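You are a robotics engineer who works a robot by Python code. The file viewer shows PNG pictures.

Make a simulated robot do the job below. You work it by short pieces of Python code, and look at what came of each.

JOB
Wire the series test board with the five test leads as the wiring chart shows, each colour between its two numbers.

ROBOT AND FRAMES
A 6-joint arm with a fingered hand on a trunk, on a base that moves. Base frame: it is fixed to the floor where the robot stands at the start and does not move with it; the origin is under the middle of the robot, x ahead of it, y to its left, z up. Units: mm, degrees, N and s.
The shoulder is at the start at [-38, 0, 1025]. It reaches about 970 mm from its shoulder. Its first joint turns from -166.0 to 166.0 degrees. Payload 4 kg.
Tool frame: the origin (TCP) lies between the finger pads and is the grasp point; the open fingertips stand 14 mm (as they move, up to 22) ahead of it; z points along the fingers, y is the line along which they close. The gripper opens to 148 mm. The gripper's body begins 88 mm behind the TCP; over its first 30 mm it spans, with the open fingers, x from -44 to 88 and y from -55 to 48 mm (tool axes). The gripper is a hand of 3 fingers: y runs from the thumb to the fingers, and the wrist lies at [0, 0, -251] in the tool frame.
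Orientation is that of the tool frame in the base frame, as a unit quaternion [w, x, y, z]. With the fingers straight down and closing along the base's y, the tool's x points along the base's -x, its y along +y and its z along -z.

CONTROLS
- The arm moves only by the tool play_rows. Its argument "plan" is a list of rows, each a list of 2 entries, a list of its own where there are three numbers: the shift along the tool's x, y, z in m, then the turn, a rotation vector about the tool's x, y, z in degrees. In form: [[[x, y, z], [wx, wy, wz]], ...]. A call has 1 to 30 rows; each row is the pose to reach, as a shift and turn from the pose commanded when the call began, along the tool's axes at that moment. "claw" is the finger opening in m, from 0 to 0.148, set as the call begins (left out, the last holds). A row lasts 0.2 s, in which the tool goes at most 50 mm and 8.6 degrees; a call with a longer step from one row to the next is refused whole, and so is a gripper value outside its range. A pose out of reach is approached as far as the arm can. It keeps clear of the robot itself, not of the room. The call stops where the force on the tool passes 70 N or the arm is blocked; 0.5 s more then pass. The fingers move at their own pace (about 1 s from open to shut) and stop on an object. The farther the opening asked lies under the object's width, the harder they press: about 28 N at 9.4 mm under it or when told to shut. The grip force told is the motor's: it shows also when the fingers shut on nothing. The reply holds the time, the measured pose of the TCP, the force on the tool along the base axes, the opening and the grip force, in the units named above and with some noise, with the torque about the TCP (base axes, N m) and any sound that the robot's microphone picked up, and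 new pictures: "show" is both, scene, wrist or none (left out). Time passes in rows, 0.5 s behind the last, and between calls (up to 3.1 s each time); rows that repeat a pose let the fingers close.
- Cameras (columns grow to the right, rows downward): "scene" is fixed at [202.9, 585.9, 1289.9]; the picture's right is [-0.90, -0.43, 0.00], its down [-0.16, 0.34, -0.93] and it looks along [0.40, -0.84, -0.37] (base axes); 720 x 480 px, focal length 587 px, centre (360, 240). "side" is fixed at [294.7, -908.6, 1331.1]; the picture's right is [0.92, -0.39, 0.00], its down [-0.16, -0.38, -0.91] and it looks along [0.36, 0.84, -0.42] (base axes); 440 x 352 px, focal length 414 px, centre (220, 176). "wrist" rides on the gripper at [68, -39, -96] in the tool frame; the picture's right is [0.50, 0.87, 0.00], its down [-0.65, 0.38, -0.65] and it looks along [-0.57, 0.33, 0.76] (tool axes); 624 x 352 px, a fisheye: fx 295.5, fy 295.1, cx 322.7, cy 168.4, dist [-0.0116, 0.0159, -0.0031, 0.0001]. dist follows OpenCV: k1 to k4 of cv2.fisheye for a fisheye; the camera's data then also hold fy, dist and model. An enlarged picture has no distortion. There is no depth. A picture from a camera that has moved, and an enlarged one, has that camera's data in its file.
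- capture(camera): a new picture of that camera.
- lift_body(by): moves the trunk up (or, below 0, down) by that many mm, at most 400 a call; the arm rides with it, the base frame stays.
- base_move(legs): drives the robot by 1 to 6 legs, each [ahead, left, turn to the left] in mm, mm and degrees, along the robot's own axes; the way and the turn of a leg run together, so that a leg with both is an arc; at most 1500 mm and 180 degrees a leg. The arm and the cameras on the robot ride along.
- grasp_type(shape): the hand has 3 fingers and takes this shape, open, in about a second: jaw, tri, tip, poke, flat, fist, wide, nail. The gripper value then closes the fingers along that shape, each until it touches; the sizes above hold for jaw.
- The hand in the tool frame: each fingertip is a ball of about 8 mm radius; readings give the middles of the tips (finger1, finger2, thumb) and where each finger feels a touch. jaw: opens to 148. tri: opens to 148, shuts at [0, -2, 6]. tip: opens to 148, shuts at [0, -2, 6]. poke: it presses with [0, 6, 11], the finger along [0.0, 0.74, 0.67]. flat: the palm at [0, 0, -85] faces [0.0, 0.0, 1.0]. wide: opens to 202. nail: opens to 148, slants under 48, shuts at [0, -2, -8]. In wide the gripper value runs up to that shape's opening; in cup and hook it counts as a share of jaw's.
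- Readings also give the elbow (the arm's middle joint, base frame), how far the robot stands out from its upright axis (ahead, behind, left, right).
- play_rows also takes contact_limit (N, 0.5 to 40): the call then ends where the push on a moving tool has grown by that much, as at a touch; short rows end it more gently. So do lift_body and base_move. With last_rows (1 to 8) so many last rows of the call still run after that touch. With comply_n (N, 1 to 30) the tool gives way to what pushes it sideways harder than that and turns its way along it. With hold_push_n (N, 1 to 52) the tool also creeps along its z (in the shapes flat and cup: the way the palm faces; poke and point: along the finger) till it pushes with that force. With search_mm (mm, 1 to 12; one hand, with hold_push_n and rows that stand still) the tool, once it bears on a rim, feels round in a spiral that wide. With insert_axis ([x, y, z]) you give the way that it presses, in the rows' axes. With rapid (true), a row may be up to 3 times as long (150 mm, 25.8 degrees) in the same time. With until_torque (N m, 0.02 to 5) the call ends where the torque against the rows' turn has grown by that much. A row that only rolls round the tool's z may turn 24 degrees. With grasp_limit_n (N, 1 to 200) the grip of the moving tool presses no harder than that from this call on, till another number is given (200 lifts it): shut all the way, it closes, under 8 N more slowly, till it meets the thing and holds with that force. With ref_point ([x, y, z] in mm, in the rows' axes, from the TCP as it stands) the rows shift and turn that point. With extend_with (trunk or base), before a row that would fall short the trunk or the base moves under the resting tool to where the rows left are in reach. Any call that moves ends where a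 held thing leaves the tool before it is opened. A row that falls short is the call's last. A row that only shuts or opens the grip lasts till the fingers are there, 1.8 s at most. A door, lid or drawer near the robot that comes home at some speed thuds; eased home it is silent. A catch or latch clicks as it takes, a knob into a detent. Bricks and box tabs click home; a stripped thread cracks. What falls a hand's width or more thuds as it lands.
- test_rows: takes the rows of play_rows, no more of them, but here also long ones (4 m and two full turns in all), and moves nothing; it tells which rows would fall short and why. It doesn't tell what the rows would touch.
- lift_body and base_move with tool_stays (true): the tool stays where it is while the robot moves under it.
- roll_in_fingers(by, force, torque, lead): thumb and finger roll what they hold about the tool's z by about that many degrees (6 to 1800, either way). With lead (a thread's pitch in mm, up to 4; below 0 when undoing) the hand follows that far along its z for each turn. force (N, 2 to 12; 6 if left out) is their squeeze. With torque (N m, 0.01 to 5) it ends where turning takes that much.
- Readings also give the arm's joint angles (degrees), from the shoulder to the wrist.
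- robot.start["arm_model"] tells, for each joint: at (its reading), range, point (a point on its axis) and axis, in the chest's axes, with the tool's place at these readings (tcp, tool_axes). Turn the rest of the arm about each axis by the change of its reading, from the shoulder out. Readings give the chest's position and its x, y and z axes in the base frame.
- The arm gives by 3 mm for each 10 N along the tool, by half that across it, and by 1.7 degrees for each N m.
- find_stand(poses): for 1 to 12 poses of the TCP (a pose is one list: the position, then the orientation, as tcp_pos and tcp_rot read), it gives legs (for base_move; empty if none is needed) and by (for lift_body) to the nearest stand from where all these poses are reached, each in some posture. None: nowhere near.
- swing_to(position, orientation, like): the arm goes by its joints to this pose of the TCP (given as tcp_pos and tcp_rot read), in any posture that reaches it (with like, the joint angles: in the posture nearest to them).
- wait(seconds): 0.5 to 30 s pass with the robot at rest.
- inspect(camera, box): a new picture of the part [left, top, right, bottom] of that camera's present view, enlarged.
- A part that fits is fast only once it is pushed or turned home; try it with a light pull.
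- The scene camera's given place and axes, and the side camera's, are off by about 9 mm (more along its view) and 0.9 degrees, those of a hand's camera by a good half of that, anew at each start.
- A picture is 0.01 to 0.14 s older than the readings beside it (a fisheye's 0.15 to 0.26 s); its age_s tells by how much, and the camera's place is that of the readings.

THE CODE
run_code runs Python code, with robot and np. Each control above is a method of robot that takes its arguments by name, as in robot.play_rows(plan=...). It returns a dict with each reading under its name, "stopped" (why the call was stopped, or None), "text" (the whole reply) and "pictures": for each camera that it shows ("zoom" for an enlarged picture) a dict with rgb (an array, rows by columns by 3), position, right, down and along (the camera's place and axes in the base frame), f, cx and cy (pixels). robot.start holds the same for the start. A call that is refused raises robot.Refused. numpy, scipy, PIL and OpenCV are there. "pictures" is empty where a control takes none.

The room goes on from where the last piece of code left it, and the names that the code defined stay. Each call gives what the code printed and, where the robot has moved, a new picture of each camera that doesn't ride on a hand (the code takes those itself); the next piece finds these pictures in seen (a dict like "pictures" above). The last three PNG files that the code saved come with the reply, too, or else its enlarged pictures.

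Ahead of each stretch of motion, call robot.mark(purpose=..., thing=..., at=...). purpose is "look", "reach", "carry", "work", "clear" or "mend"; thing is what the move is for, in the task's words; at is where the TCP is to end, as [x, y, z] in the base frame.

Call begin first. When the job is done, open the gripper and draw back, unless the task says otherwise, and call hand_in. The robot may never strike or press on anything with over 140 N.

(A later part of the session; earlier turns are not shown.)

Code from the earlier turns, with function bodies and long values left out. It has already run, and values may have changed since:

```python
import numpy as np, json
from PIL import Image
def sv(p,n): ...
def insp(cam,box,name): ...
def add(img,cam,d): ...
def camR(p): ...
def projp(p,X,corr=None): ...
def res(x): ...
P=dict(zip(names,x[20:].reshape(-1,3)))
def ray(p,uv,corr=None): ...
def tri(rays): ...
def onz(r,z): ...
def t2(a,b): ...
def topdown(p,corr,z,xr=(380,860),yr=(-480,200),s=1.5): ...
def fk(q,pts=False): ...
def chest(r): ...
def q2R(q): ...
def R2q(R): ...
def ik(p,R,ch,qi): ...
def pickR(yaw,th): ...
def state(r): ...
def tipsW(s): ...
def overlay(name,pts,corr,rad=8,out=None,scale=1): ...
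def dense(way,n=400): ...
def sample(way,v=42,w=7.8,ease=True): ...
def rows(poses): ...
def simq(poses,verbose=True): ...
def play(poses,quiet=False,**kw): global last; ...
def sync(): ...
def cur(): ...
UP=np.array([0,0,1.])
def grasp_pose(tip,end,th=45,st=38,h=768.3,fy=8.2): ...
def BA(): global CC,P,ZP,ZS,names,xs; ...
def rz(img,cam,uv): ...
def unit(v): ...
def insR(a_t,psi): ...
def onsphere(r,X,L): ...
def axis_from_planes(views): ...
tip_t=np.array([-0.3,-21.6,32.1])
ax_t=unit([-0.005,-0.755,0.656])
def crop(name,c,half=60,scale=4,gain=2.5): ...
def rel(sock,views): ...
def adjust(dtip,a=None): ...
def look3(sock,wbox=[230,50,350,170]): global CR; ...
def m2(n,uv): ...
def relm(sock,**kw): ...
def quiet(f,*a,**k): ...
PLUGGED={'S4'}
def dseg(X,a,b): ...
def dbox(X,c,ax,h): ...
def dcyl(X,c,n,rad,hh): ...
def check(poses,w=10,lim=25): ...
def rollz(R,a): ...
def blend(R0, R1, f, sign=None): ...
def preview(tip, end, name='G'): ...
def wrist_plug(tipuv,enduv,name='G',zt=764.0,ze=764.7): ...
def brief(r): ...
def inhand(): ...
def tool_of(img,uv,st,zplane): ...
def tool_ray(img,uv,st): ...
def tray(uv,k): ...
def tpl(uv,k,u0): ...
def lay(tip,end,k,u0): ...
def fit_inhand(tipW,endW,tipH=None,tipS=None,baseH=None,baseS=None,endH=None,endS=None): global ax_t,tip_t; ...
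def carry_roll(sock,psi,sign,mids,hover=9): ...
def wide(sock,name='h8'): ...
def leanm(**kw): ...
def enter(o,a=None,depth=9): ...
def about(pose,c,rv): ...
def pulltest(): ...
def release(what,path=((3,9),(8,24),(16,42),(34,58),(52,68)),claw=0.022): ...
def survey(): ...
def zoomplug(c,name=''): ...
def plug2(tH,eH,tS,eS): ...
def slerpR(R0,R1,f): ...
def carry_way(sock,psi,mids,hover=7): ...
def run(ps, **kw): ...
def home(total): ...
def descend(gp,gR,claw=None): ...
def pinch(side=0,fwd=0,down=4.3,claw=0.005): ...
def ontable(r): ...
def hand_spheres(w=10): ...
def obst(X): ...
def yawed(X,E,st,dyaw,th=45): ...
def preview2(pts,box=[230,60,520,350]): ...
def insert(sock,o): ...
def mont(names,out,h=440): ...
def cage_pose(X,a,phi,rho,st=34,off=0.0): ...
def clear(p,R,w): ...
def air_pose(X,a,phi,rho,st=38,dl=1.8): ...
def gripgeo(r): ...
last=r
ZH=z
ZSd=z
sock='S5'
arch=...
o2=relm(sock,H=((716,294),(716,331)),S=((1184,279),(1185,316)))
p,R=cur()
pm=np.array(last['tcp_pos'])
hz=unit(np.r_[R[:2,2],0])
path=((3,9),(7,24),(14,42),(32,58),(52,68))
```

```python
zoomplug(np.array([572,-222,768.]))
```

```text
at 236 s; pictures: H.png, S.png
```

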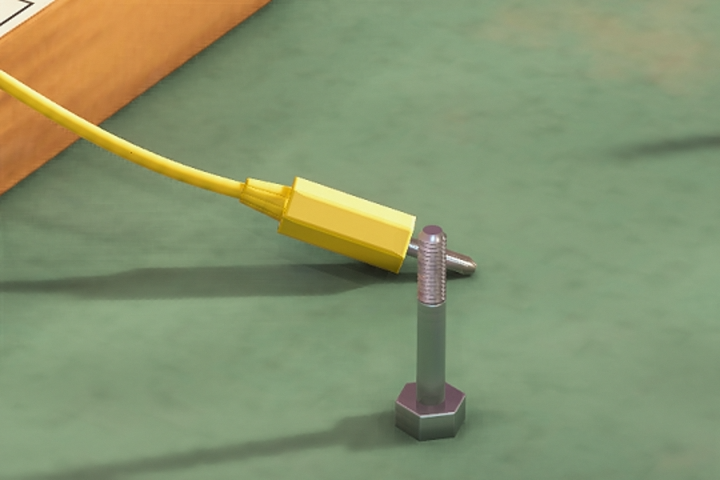

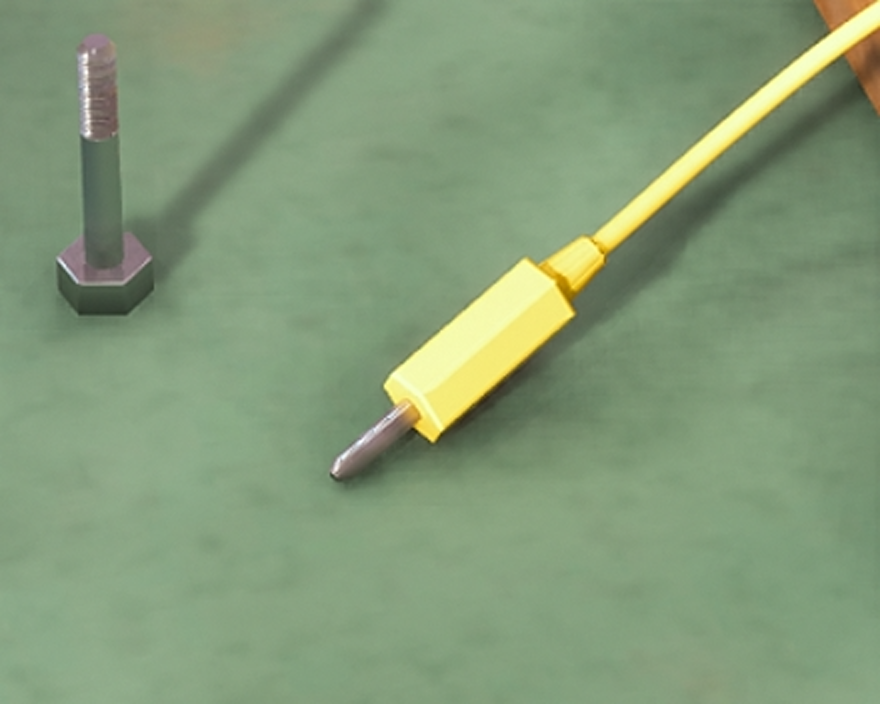

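```python
X,E=plug2((476,267),(243,190),(333,477),(598,248))
a=unit(X-E); print('slant',np.degrees(np.arcsin(-a[2])))
for phi in (39,42,45,48):
  for rho in (0,-8,8):
    gp,gR,nrm=air_pose(X,a,phi,rho,38,2.0)
    print(phi,rho,gp,gR.T@(X-gp),*clear(gp,gR,23))
```

```text
tip [ 549.81 -234.41  760.34] [0.2, 0.2] end [ 599.11 -218.24  776.17] [0.5, 0.5] len 54.2 yaw -161.8
slant 16.967984101254707
39 0 [ 582.02 -223.84  781.84] [ -0.   -16.06  36.79] {'table': 1.5, 'strip': 4.9, 'plugS8': 21.0} [12.4 12.4 28.8]
39 -8 [ 582.51 -225.25  781.74] [ -0.   -16.06  36.79] {'table': -0.9, 'strip': 0.2, 'plugS8': 17.4} [14.7 10.2 28.6]
39 8 [ 581.58 -222.42  781.74] [ -0.   -16.06  36.79] {'table': -0.9, 'strip': 8.9} [10.2 14.7 28.6]
42 0 [ 581.6  -223.98  781.73] [ -0.   -17.64  35.58] {'table': 1.7, 'strip': 6.6} [12.6 12.6 27.6]
42 -8 [ 582.09 -225.39  781.63] [ -0.   -17.64  35.58] {'table': -0.7, 'strip': 2.8, 'plugS8': 22.8} [14.8 10.3 27.4]
42 8 [ 581.16 -222.56  781.63] [ -0.   -17.64  35.58] {'table': -0.7, 'strip': 11.0} [10.3 14.8 27.4]
45 0 [ 581.18 -224.12  781.6 ] [ -0.   -19.16  34.28] {'table': 1.9, 'strip': 8.5} [12.7 12.7 26.5]
45 -8 [ 581.68 -225.52  781.5 ] [ -0.   -19.16  34.28] {'table': -0.5, 'strip': 4.9} [15.  10.5 26.3]
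45 8 [ 580.75 -222.69  781.5 ] [  0.   -19.16  34.28] {'table': -0.5, 'strip': 13.3} [10.5 15.  26.3]
48 0 [ 580.78 -224.25  781.44] [ -0.   -20.6   32.91] {'table': 2.1, 'strip': 10.6} [12.9 12.9 25.3]
48 -8 [ 581.27 -225.65  781.34] [ -0.   -20.6   32.91] {'table': -0.4, 'strip': 6.4} [15.1 10.6 25.1]
48 8 [ 580.34 -222.83  781.34] [ -0.   -20.6   32.91] {'table': -0.4, 'strip': 15.7} [10.6 15.1 25.1]
at 236 s; pictures: none, as the robot has not moved
```

```python
gp,gR,nrm=air_pose(X+np.array([0,0,0.2]),a,45,8,38,5.0)
print(gp,gR.T@(X-gp),*clear(gp,gR,23))
def zray(z,uv):
    d=np.array(z['along'])+np.array(z['right'])*(uv[0]-z['cx'])/z['f']+np.array(z['down'])*(uv[1]-z['cy'])/z['f']
    return np.array(z['position']),unit(d)
def ztri(uH,uS):
    A_=np.zeros((3,3)); b_=np.zeros(3)
    for o_,d_ in (zray(ZH,uH),zray(ZSd,(uS[0]/2,uS[1]/2))):
        M=np.eye(3)-np.outer(d_,d_); A_+=M; b_+=M@o_
    return np.linalg.solve(A_,b_)
print('apex',ztri((438,32),(556,160)),'socket8 plug top',ztri((433,205),(462,372)), 'S10',ztri((500,213),(531,582)))
p,R=cur()
way=[(p,R),(np.array([622,-190,885.]),slerpR(R,gR,0.42)),(gp+nrm*45+UP*12,slerpR(R,gR,0.9)),(gp+nrm*15,gR)]
ps=sample(way,v=26,w=7.4); print(len(ps))
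check(ps+[(gp,gR)],23,40)
print([round(min(np.linalg.norm(q_[0]+q_[1]@s_-g_)-rad for s_,rad,nm in hand_spheres(22) for g_ in arch)) for q_ in ps+[(gp,gR)]])
```

```text
[ 579.79 -222.57  784.54] [  0.03 -16.94  36.58] {'table': 2.5, 'strip': 15.6} [13.5 18.  29.3]
apex [ 713.97 -254.54  966.26] socket8 plug top [ 699.16 -210.82  843.04] S10 [ 687.44 -300.75  796.61]
14
n 15 qmin [  10.   19.   82.  -17.   41. -128.    0.] qmax [ 28.  42. 107.  73.  69. -14.   0.] step [ 2.  5.  5. 11.  5. 13.  0.] 
 qend [ 10.1  42.   82.4 -17.5  68.6 -14.3   0. ]
{'strip': (15.6, 'finger', 14), 'bolt1': (32.6, 'finger', 11), 'plugS8': (38.5, 'palm', 14)}
[14, 13, 15, 19, 24, 31, 41, 52, 62, 65, 56, 31, 17, 13, 10]
at 236 s; pictures: none, as the robot has not moved
```

```python
robot.mark(purpose='reach',thing='second plug of the yellow test lead',at=[float(v) for v in gp.round()])
r=play(ps+[ps[-1]],claw=0.024,quiet=True,grasp_limit_n=200); brief(r)
preview2([X,X-a*16,X-a*44,E],box=[230,40,450,260])
zoomplug(X-a*38)
```

```text
cmd-meas [ 0.92 -0.44 -1.26] [-0.05 -0.04 -0.41]
{'stopped': None, 'tcp_pos': [574.1, -221.5, 800.0], 'ft_force': [0.0, 0.7, -0.4], 'width': 24.0, 'grip_force': 0.1, 'fingertips': [[17.1, 10.1, 5.9], [-17.5, 10.0, 6.1], [0.4, -20.4, 5.5]], 'touch': None, 'heard': None}
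at 240 s; pictures: scene, side, G.png, H.png, S.png
```

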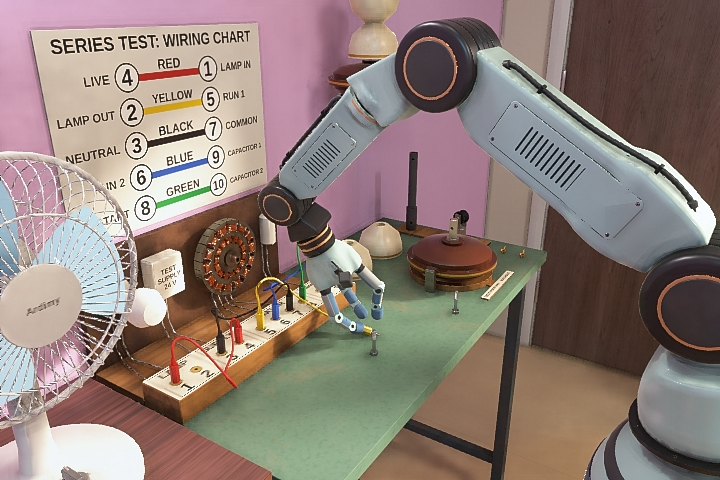

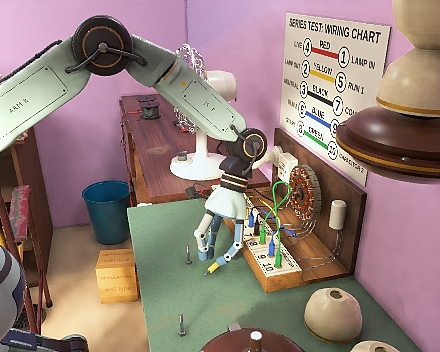

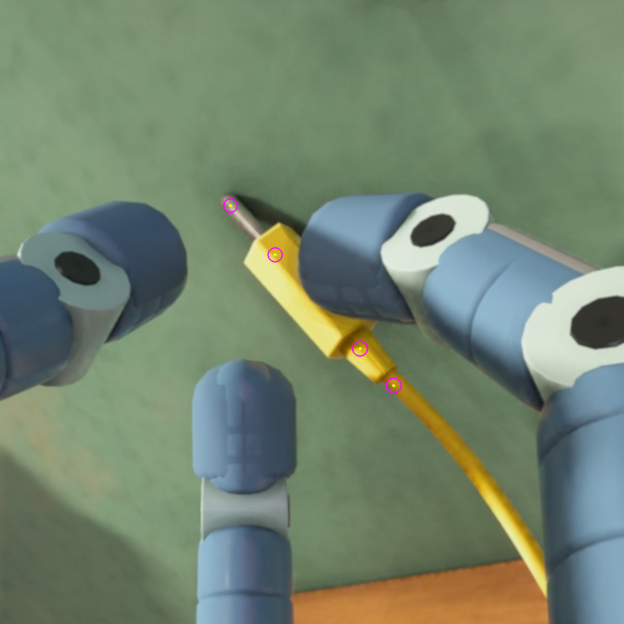

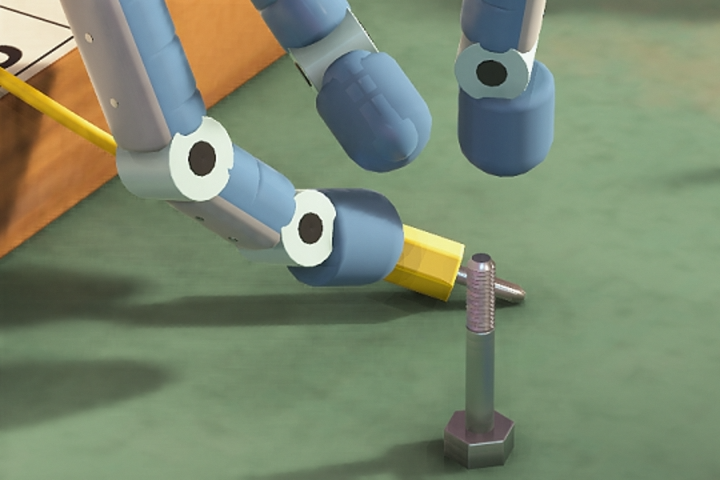

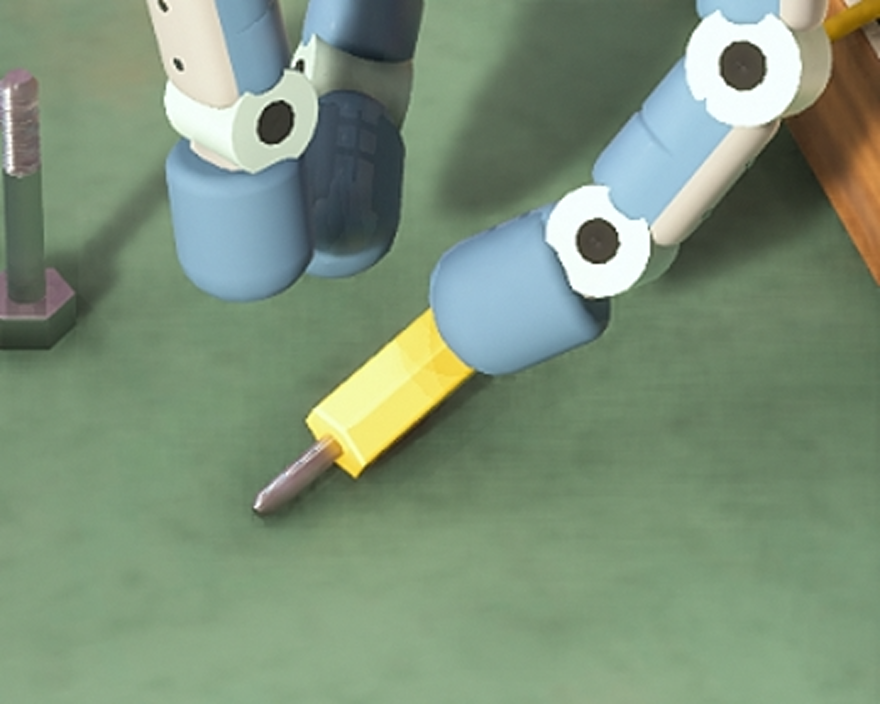

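```python
p,R=cur()
dc=p-np.array(r['tcp_pos'])
tg=gp+dc*np.array([0.9,0.9,0.5])
ps=[(p+(tg-p)*f,gR) for f in (0.3,0.62,0.88,1.0,1.0)]
r=play(ps,quiet=True); brief(r)
preview2([X,X-a*16,X-a*44,E],box=[230,30,430,230])
print('hand off',gR.T@(np.array(r['tcp_pos'])-gp),'along n',nrm@(np.array(r['tcp_pos'])-gp))
insp('wrist',[230,30,430,230],'w7')
```

```text
cmd-meas [ 0.93 -0.76  1.01] [-0.05 -0.04 -0.41]
{'stopped': None, 'tcp_pos': [579.7, -222.2, 782.9], 'ft_force': [-0.6, -0.4, 1.5], 'width': 24.0, 'grip_force': 0.1, 'fingertips': [[17.1, 10.1, 5.9], [-17.5, 10.0, 6.1], [0.4, -20.4, 5.5]], 'touch': None, 'heard': None}
hand off [0.59 0.74 1.39] along n -1.5055764197685855
w7 813.9 287.1 438.9 (624, 624, 3)
at 241 s; pictures: scene, side, G.png, w7.png
```

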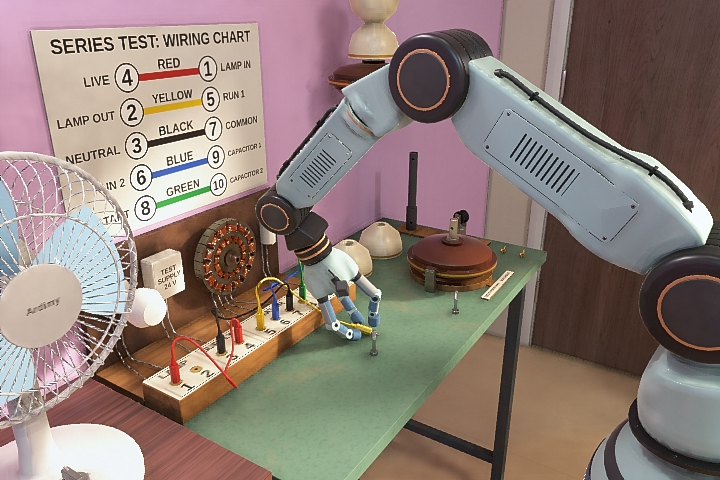

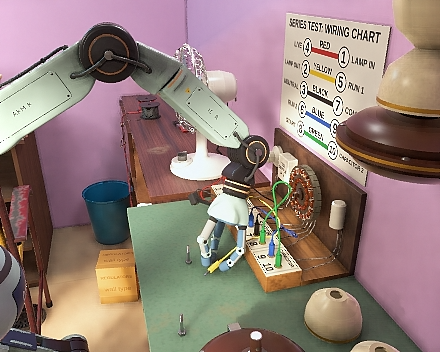

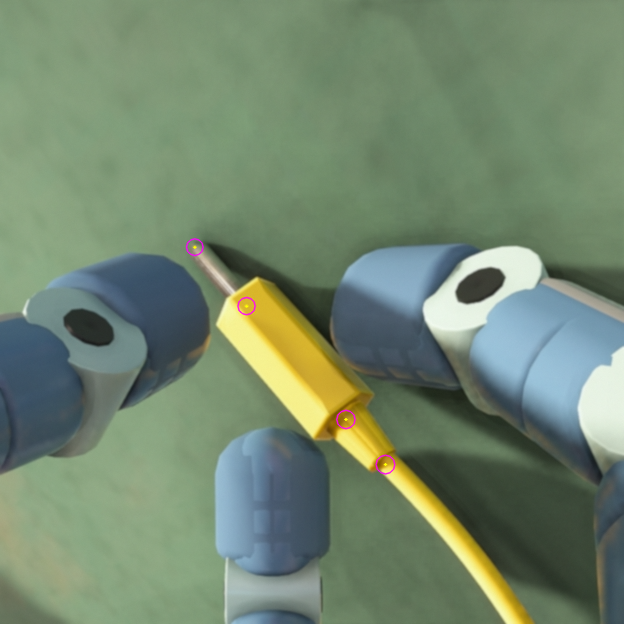

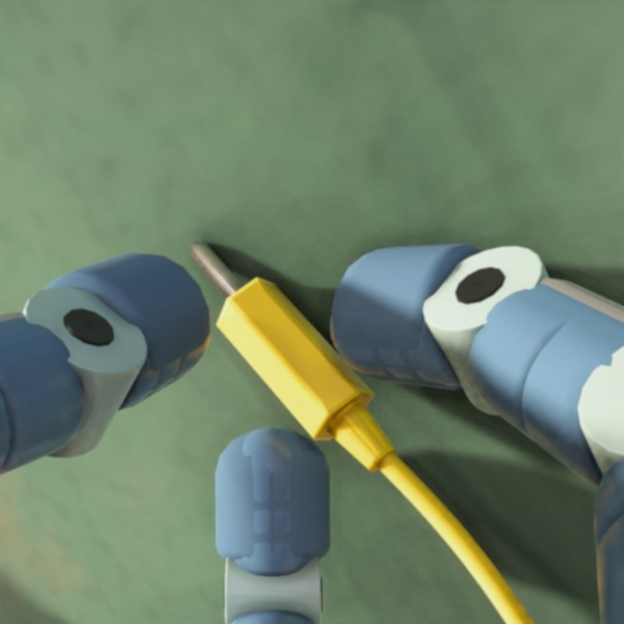

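```python
p,R=cur()
p2=p+nrm*1.0-gR[:,0]*0.3
r=play([(p2,R)]*3,quiet=True,claw=0.005,grasp_limit_n=200); brief(r)
print('along n',nrm@(np.array(r['tcp_pos'])-gp))
inhand()
```

```text
cmd-meas [ 0.69 -1.    1.9 ] [-0.05 -0.04 -0.41]
{'stopped': None, 'tcp_pos': [579.7, -222.2, 783.0], 'ft_force': [-0.2, 1.2, -0.3], 'width': 12.5, 'grip_force': 22.5, 'fingertips': [[12.5, 5.5, 4.0], [-9.1, 1.7, 4.4], [-0.1, -6.8, 2.4]], 'touch': [[6.9, 3.5, 3.8], [-3.7, 0.2, 3.9], [0.4, -2.5, 6.2]], 'heard': None}
along n -1.4108604499357327
at 242 s; pictures: scene, side, W.png, H.png, S.png
```

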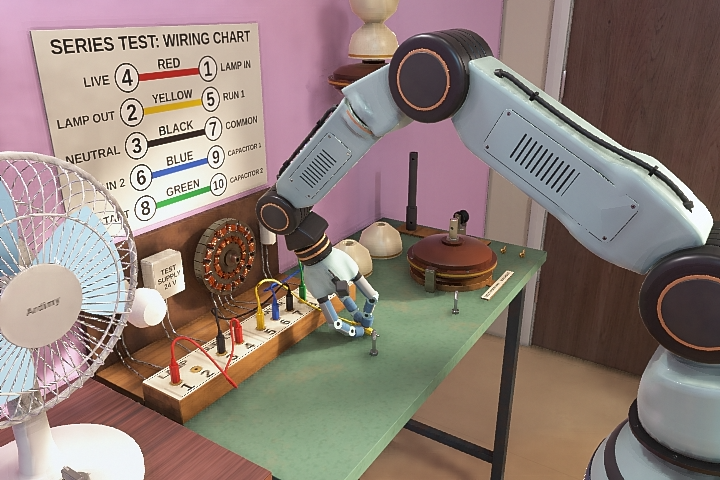

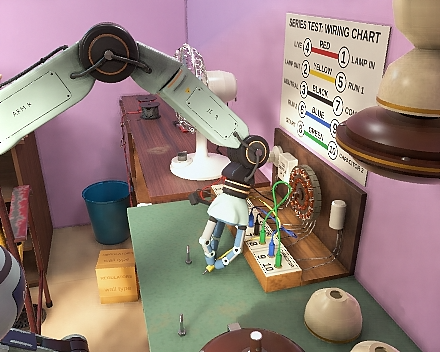

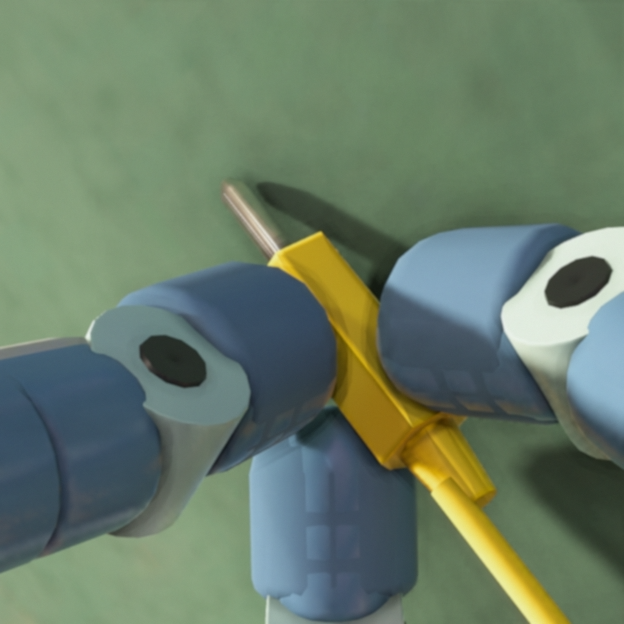

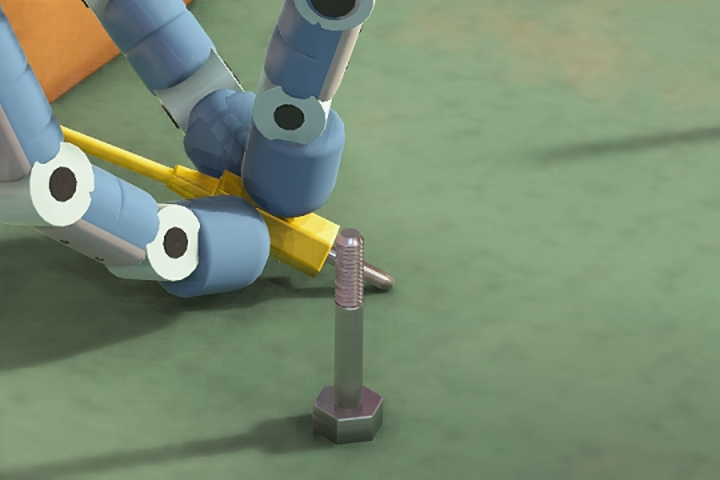

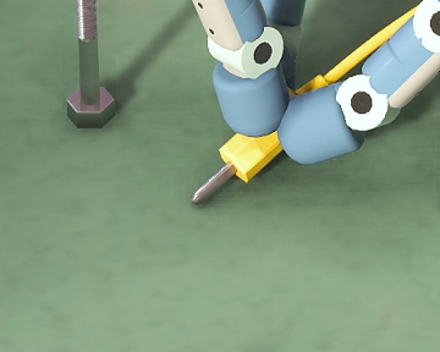

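```python
robot.mark(purpose='carry',thing='second plug of the yellow test lead, to socket 2',at=[721,28,844])
p,R=cur()
r=play([(p+np.array([0.1*z,0,z]),R) for z in (5,13,21,26,26)],quiet=True); brief(r)
inhand()
```

```text
cmd-meas [ 1.29 -0.1  -0.9 ] [-0.17 -0.05 -0.22]
{'stopped': None, 'tcp_pos': [581.7, -223.1, 811.8], 'ft_force': [0.3, -0.2, 0.2], 'width': 11.7, 'grip_force': 19.8, 'fingertips': [[11.8, 3.2, 4.6], [-9.1, 1.7, 4.4], [0.3, -6.1, 2.7]], 'touch': [[7.6, 4.3, 3.8], [-3.6, 1.9, 4.3], [0.9, -1.8, 4.5]], 'heard': None}
at 243 s; pictures: scene, side, W.png, H.png, S.png
```

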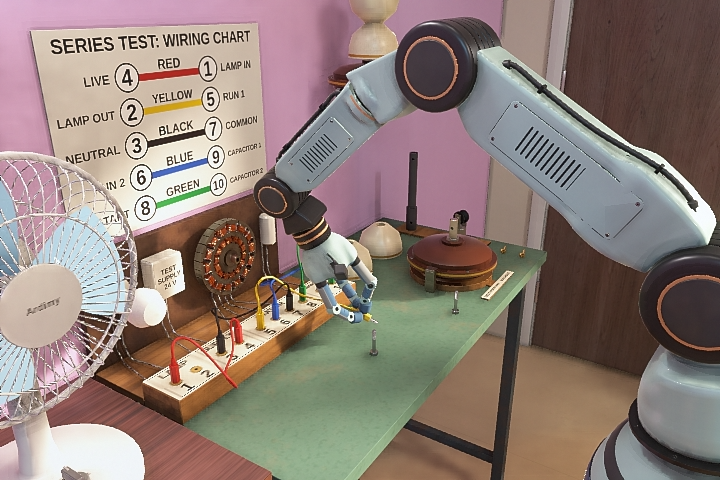

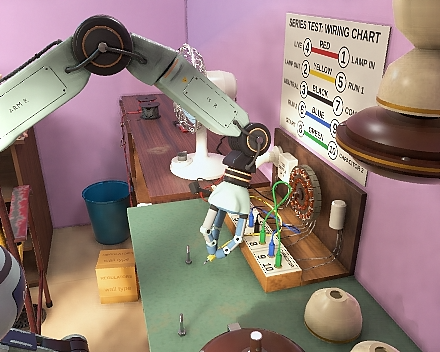

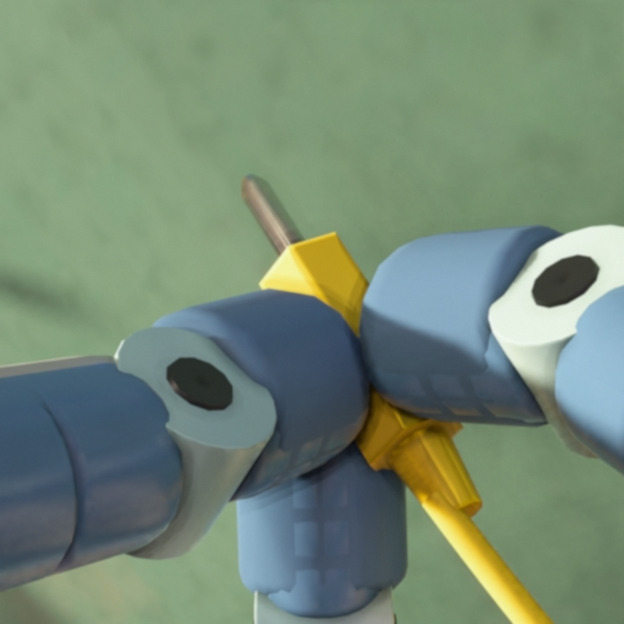

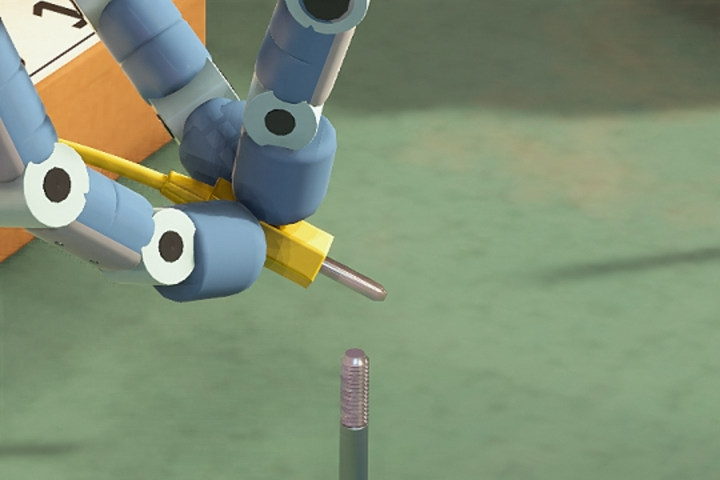

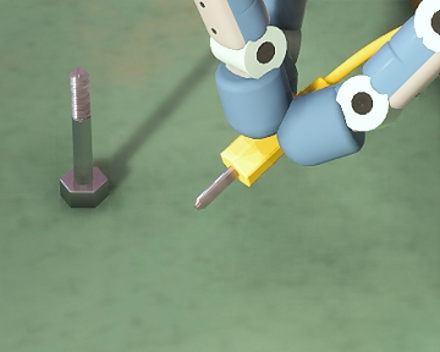

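```python
fit_inhand((249,178),(463,514),tipH=(387,297),baseH=(324,265),tipS=(196,208),baseS=(233,173))
gripgeo(last)
sock='S2'
p,R=cur()
for psi in (10,18,25,32,40):
    R1=insR(ax_t,psi); p1=P[sock]+UP*6.5-R1@tip_t
    print(psi,clear(p1-UP*22.5,R1,4)[0],clear(p1-UP*22.5,R1,20)[0])
    way=[(p,R),(np.array([598,-215,850.]),slerpR(R,R1,0.2)),(np.array([630,-180,895.]),slerpR(R,R1,0.52)),(np.array([660,-90,912.]),slerpR(R,R1,0.82)),(np.array([705,10,895.]),slerpR(R,R1,0.98)),(p1+UP*22,R1),(p1,R1)]
    ps=sample(way,v=24,w=5.8); print(len(ps))
    check(ps,6,45)
print([round(min(np.linalg.norm(q_[0]+q_[1]@s_-g_)-rad for s_,rad,nm in hand_spheres(6) for g_ in arch)) for q_ in ps])
z=robot.inspect(camera='scene',box=[150,290,290,410])['pictures']['zoom']; Image.fromarray(z['rgb']).save('o1.png'); ZH=z
z=robot.inspect(camera='side',box=[190,160,290,240])['pictures']['zoom']; Image.fromarray(z['rgb']).resize((z['rgb'].shape[1]*2,z['rgb'].shape[0]*2),Image.BICUBIC).save('o2.png'); ZSd=z
```

```text
tip [  4.46 -17.13  36.99] axis [ 0.09 -0.61  0.79] phi 37.9 station 38.7 dw [ 0.68  0.99 -0.92] rms 0.84
tip lat 10.6 up 3.9 station 37.3
tip lat -10.3 up 5.2 station 38.3
tip lat -1.2 up 12.4 station 34.1
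touch lat 6.5 up 3.5 station 38.9
touch lat -4.8 up 5.1 station 38.0
touch lat -0.5 up 7.9 station 35.2
10 {'strip': 1.6, 'plugS1': 10.9, 'plugS3': 12.4} {'strip': -3.3, 'plugS1': 4.5, 'plugS3': 11.1}
19
n 19 qmin [ -8.  12.  84. -19.  -4. -41.   0.] qmax [ 13.  37. 114.  30.  69.   8.   0.] step [ 2.  4.  4. 49.  6. 49.  0.] 
 qend [ -7.6  24.5 111.   -4.6  -4.4  -6.2   0. ]
{'strip': (23.5, 'finger', 18), 'bulb': (34.0, 'finger', 16), 'plugS1': (14.9, 'finger', 18), 'plugS3': (23.7, 'finger', 18)}
18 {'strip': 1.6, 'plugS1': 12.7, 'plugS3': 13.3} {'strip': -3.3, 'plugS1': 6.4, 'plugS3': 13.5}
19
n 19 qmin [  -5.   12.   84.  -16.    7. -133.    0.] qmax [ 13.  37. 113. 114.  69. -17.   0.] step [ 2.  4.  3. 19.  6. 18.  0.] 
 qend [  -4.8   24.8  110.3  113.7    8.1 -132.9    0. ]
{'strip': (23.5, 'finger', 18), 'bulb': (32.3, 'finger', 16), 'plugS1': (16.4, 'finger', 18), 'plugS3': (24.6, 'finger', 18)}
25 {'strip': 1.6, 'plugS1': 14.4, 'plugS3': 14.9} {'strip': -3.3, 'plugS1': 8.3, 'plugS3': 16.1}
19
n 19 qmin [  -2.   13.   84.  -16.   13. -121.    0.] qmax [ 14.  37. 112.  95.  69. -17.   0.] step [ 2.  4.  3. 10.  5. 10.  0.] 
 qend [  -2.5   25.4  109.    94.8   13.3 -121.2    0. ]
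{'strip': (23.5, 'finger', 18), 'bulb': (30.7, 'finger', 16), 'plugS1': (17.8, 'finger', 18), 'plugS3': (24.6, 'finger', 18)}
32 {'strip': 1.6, 'plugS1': 15.8, 'plugS3': 17.2} {'strip': -3.3, 'plugS1': 10.0, 'plugS3': 17.3}
20
n 20 qmin [  -0.   14.   83.  -16.   19. -118.    0.] qmax [ 15.  38. 110.  84.  69. -17.   0.] step [2. 4. 3. 7. 4. 7. 0.] 
 qend [  -0.3   26.4  107.    84.    18.9 -117.5    0. ]
{'strip': (23.5, 'finger', 19), 'bulb': (28.3, 'finger', 17), 'plugS1': (19.0, 'finger', 19), 'plugS3': (20.8, 'finger', 19)}
40 {'strip': 1.6, 'plugS1': 17.3, 'plugS3': 12.3} {'strip': -3.3, 'plugS1': 12.0, 'plugS3': 11.7}
20
n 20 qmin [   2.   16.   83.  -16.   25. -116.    0.] qmax [ 15.  38. 108.  75.  69. -17.   0.] step [2. 4. 3. 7. 4. 8. 0.] 
 qend [   1.8   27.8  103.9   75.2   25.5 -116.5    0. ]
{'strip': (23.5, 'finger', 19), 'bulb': (25.6, 'finger', 17), 'plugS4': (37.4, 'finger', 19), 'plugS1': (20.2, 'finger', 19), 'plugS3': (15.8, 'finger', 19)}
[14, 29, 34, 34, 32, 26, 23, 26, 38, 57, 76, 93, 107, 122, 135, 145, 144, 139, 132, 129]
at 243 s; pictures: o1.png, o2.png
```

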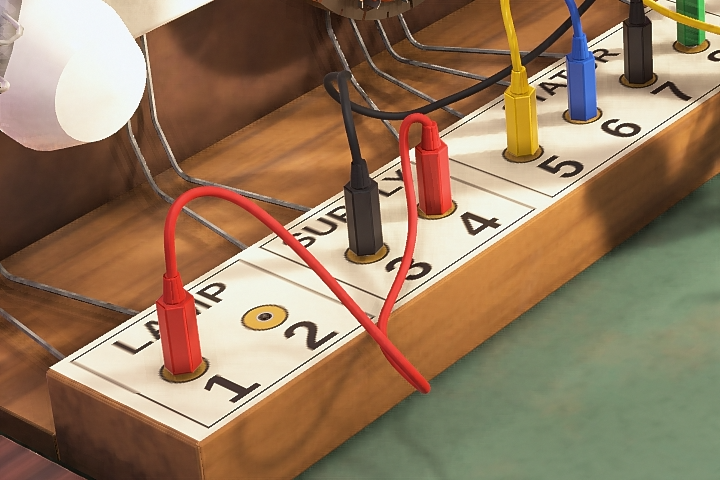

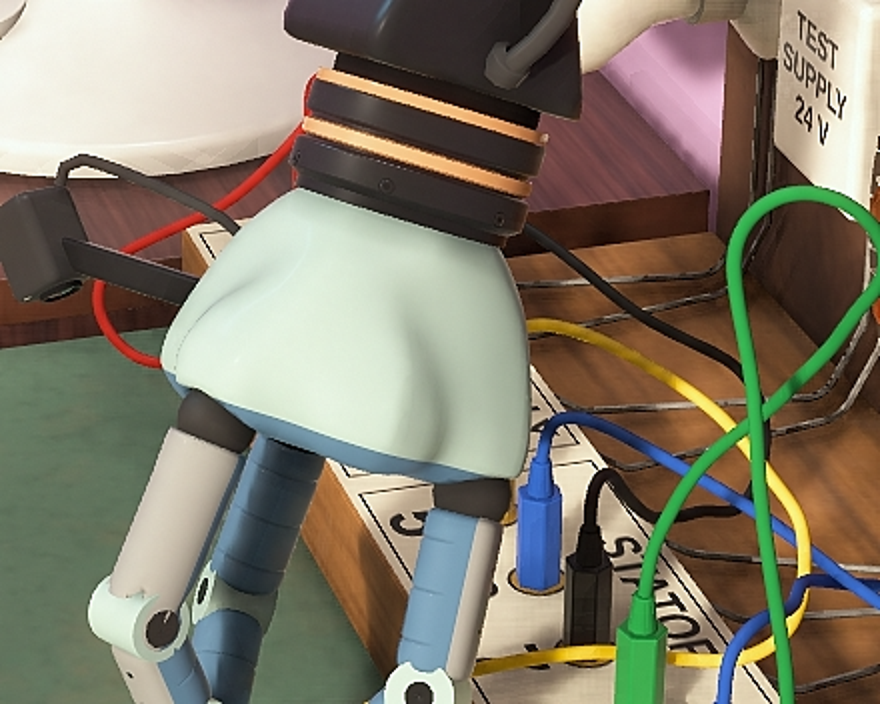

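```python
r=robot.wait(seconds=1.5); last=r; brief(r)
inhand()
```

```text
{'stopped': None, 'tcp_pos': [581.7, -223.1, 811.7], 'ft_force': [0.2, -0.2, 0.1], 'width': 11.3, 'grip_force': 19.9, 'fingertips': [[12.1, 4.4, 3.9], [-9.1, 1.7, 4.4], [0.3, -6.1, 2.7]], 'touch': [[7.2, 3.7, 3.7], [-4.3, 2.0, 3.7], [-0.2, -2.2, 5.0]], 'heard': None}
at 245 s; pictures: scene, side, W.png, H.png, S.png
```

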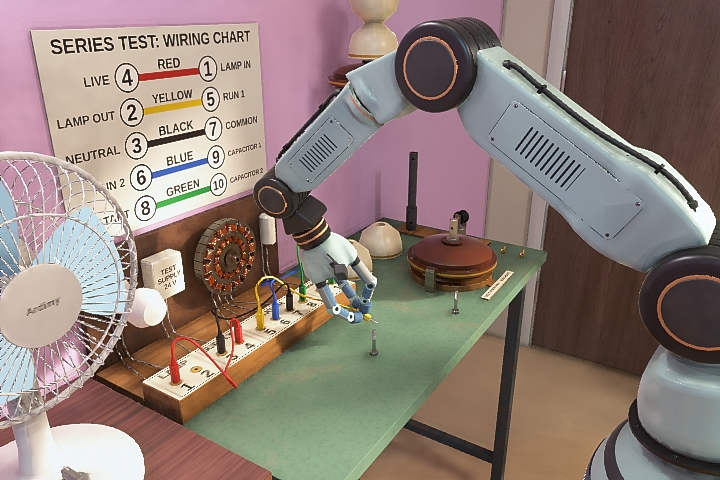

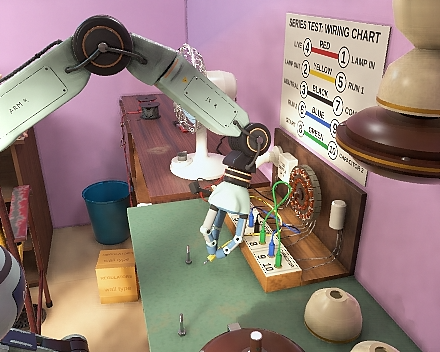

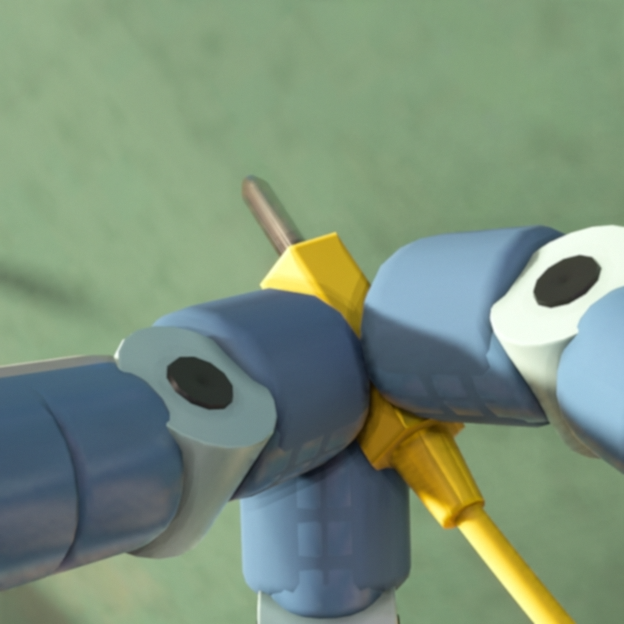

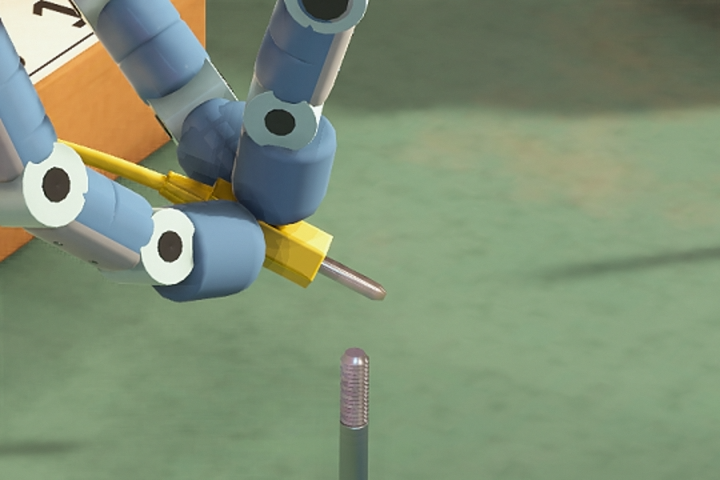

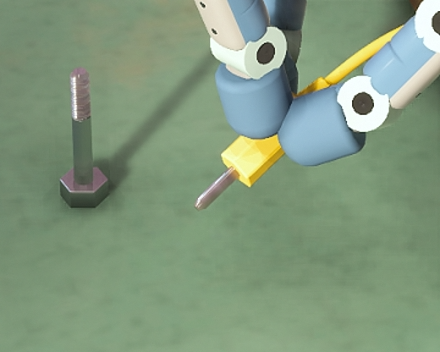

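```python
psi=33
R1=insR(ax_t,psi); p1=P[sock]+UP*6.5-R1@tip_t
p,R=cur()
way=[(p,R),(np.array([598,-215,850.]),slerpR(R,R1,0.2)),(np.array([630,-180,897.]),slerpR(R,R1,0.52)),(np.array([660,-90,914.]),slerpR(R,R1,0.82)),(np.array([705,10,893.]),slerpR(R,R1,0.98)),(p1+UP*22,R1),(p1,R1)]
ps=sample(way,v=23,w=5.6); print(len(ps)); check(ps,6,30)
k=min(range(len(ps)),key=lambda i:abs(ps[i][0][1]+105)); print(k,ps[k][0])
robot.mark(purpose='carry',thing='second plug of the yellow test lead, to socket 2',at=[float(v) for v in p1.round()])
run(ps[:k+1])
z=robot.inspect(camera='scene',box=[150,170,420,400])['pictures']['zoom']; Image.fromarray(z['rgb']).save('o1.png')
z=robot.inspect(camera='side',box=[190,130,330,280])['pictures']['zoom']; Image.fromarray(z['rgb']).resize((z['rgb'].shape[1]*2,z['rgb'].shape[0]*2),Image.BICUBIC).save('o2.png')
```

```text
20
n 20 qmin [  -0.   14.   83.  -16.   20. -117.    0.] qmax [ 15.  38. 110.  83.  69. -17.   0.] step [2. 4. 3. 7. 4. 7. 0.] 
 qend [  -0.    26.5  106.6   82.8   19.8 -117.3    0. ]
{'strip': (23.5, 'finger', 19), 'bulb': (28.0, 'finger', 17), 'plugS1': (19.1, 'finger', 19), 'plugS3': (20.2, 'finger', 19)}
10 [ 655.05 -104.17  913.51]
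cmd-meas [ 2.15 -2.87 -1.19] [ 0.33 -0.41  0.08]
{'stopped': None, 'tcp_pos': [652.9, -101.3, 914.7], 'ft_force': [-0.1, -0.4, -0.6], 'width': 11.2, 'grip_force': 18.6, 'fingertips': [[12.1, 4.4, 3.9], [-9.1, 1.7, 4.4], [0.3, -6.1, 2.7]], 'touch': [[6.4, 3.8, 4.2], [-3.7, 2.6, 5.1], [-0.7, -1.6, 3.8]], 'heard': None}
at 247 s; pictures: scene, side, o1.png, o2.png
```

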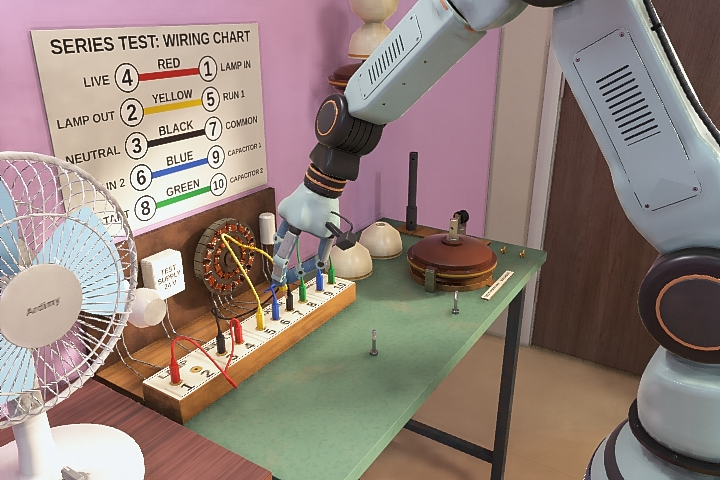

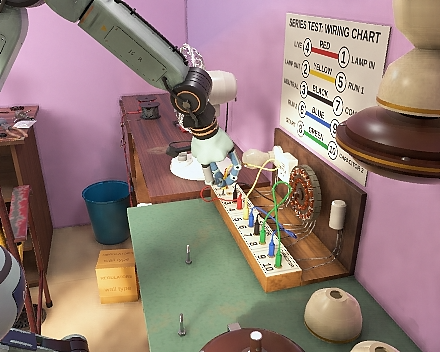

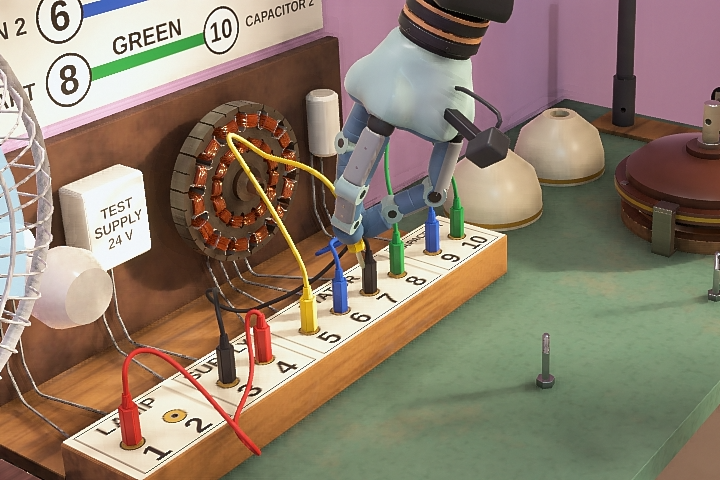

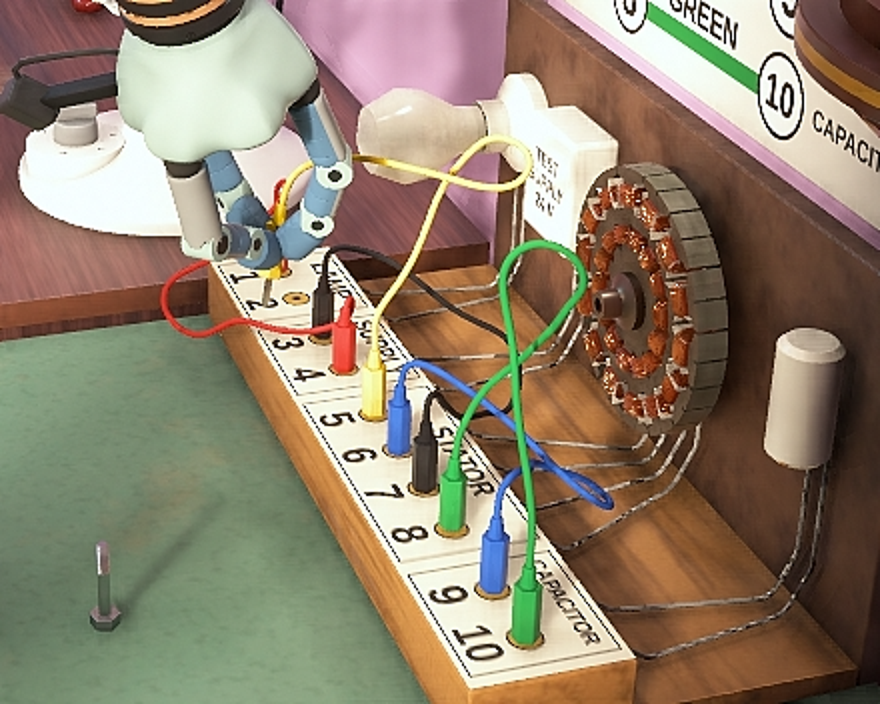

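```python
p,R=cur()
way=[(p,R),(np.array([690,-20,903.]),slerpR(R,R1,0.7)),(p1+UP*26+np.array([-3,-2,0]),R1),(p1,R1)]
ps=sample(way,v=22,w=5); print(len(ps)); check(ps,6,30)
run(ps+[ps[-1]])
wide(sock)
try: look3(sock)
except Exception as e_: print(e_)
```

```text
10
n 10 qmin [  -0.   14.  107.   35.   20. -117.    0.] qmax [ 11.  27. 110.  83.  31. -74.   0.] step [2. 3. 1. 6. 2. 6. 0.] 
 qend [  -0.    26.5  106.6   82.8   19.8 -117.3    0. ]
{'strip': (23.5, 'finger', 9), 'bulb': (29.7, 'finger', 8), 'plugS1': (19.1, 'finger', 9), 'plugS3': (20.2, 'finger', 9)}
cmd-meas [ 2.19 -1.51 -0.19] [-0.19 -0.14 -0.07]
{'stopped': None, 'tcp_pos': [720.5, 26.6, 845.6], 'ft_force': [-0.1, -0.4, 0.7], 'width': 9.2, 'grip_force': 16.5, 'fingertips': [[11.7, 3.7, 4.2], [-8.5, 0.6, 3.7], [-0.1, -5.0, 1.3]], 'touch': [[7.3, 3.6, 4.8], [-4.9, 1.4, 4.0], [-1.3, -1.8, 4.6]], 'heard': None}
at 250 s; pictures: scene, side, h8.png, m.png
```

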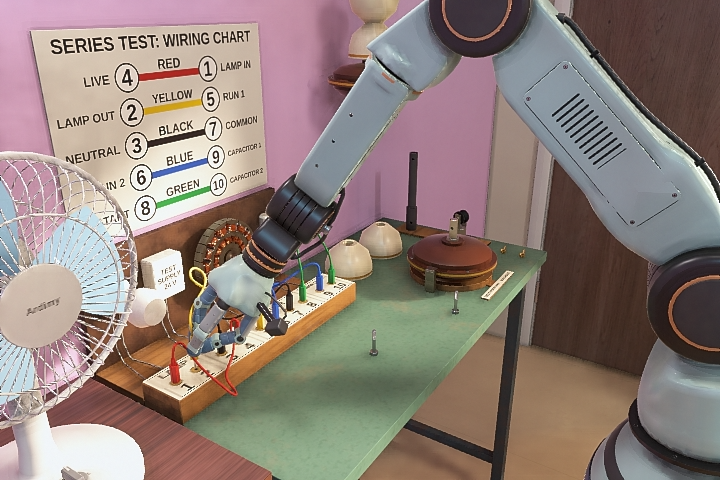

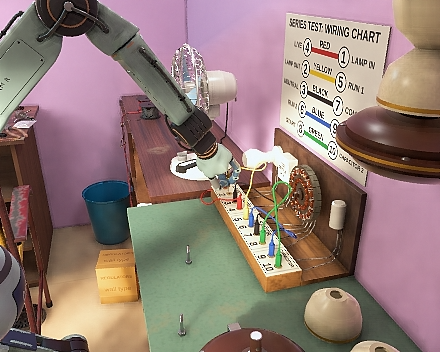

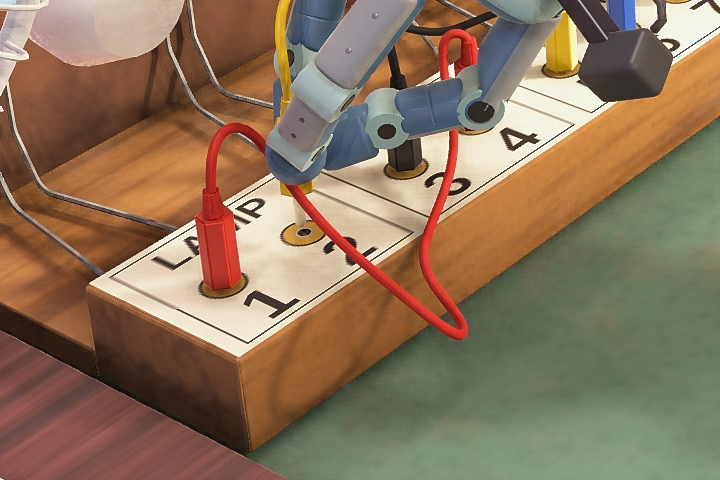

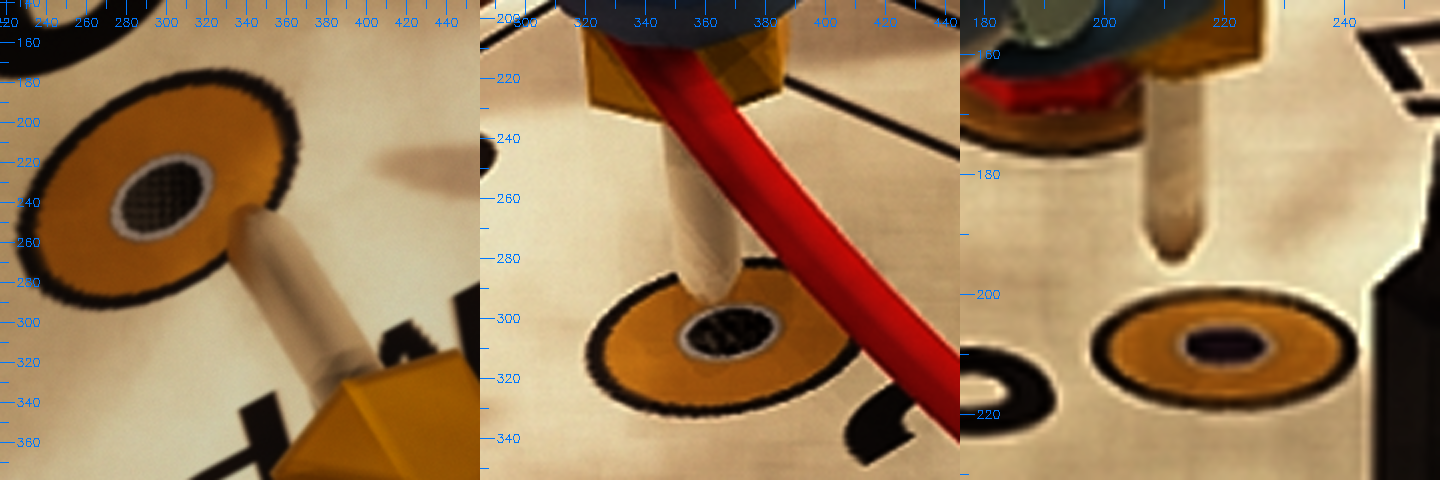

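```python
o=relm(sock,W=((242,213),(162,197)),H=((713,301),(730,332)),S=((1173,261),(1225,345)))
o2=relm(sock,H=((713,301),(730,332)),S=((1173,261),(1225,345)))
a_=leanm(W=((242,213),(348,385)),H=((713,301),(692,125)),S=((1173,261),(1173,80)))
a2=leanm(H=((713,301),(692,125)),S=((1173,261),(1173,80)))
print(o,o2,a_,a2)
```

```text
offset (array([-2.11,  3.2 ,  5.01]), [0.2, 0.2, 0.1])
offset (array([-2.17,  3.33,  4.92]), [0.0, 0.0])
axis [ 0.01  0.01 -1.  ] [1.29 1.16 0.02]
axis [ 0.01 -0.01 -1.  ] [1.17 0.79]
[-2.11  3.2   5.01] [-2.17  3.33  4.92] [ 0.01  0.01 -1.  ] [ 0.01 -0.01 -1.  ]
at 250 s; pictures: none, as the robot has not moved
```

```python
tgt=adjust([-o[0],-o[1],2.8-o[2]])
r=play(sample([cur(),tgt],v=4,w=2.2,ease=False)[-2:]+[tgt],quiet=True); brief(r)
look3(sock)
```

```text
cmd-meas [ 2.5  -1.51  0.7 ] [-0.19 -0.14 -0.07]
{'stopped': None, 'tcp_pos': [722.3, 23.4, 842.5], 'ft_force': [0.5, 0.0, 0.4], 'width': 8.4, 'grip_force': 11.2, 'fingertips': [[11.6, 4.2, 5.9], [-9.8, 1.0, 5.4], [0.4, -5.5, 3.3]], 'touch': [[6.7, 3.7, 5.0], [-4.8, 0.1, 5.0], [-0.8, -1.8, 4.9]], 'heard': None}
at 251 s; pictures: scene, side, m.png
```

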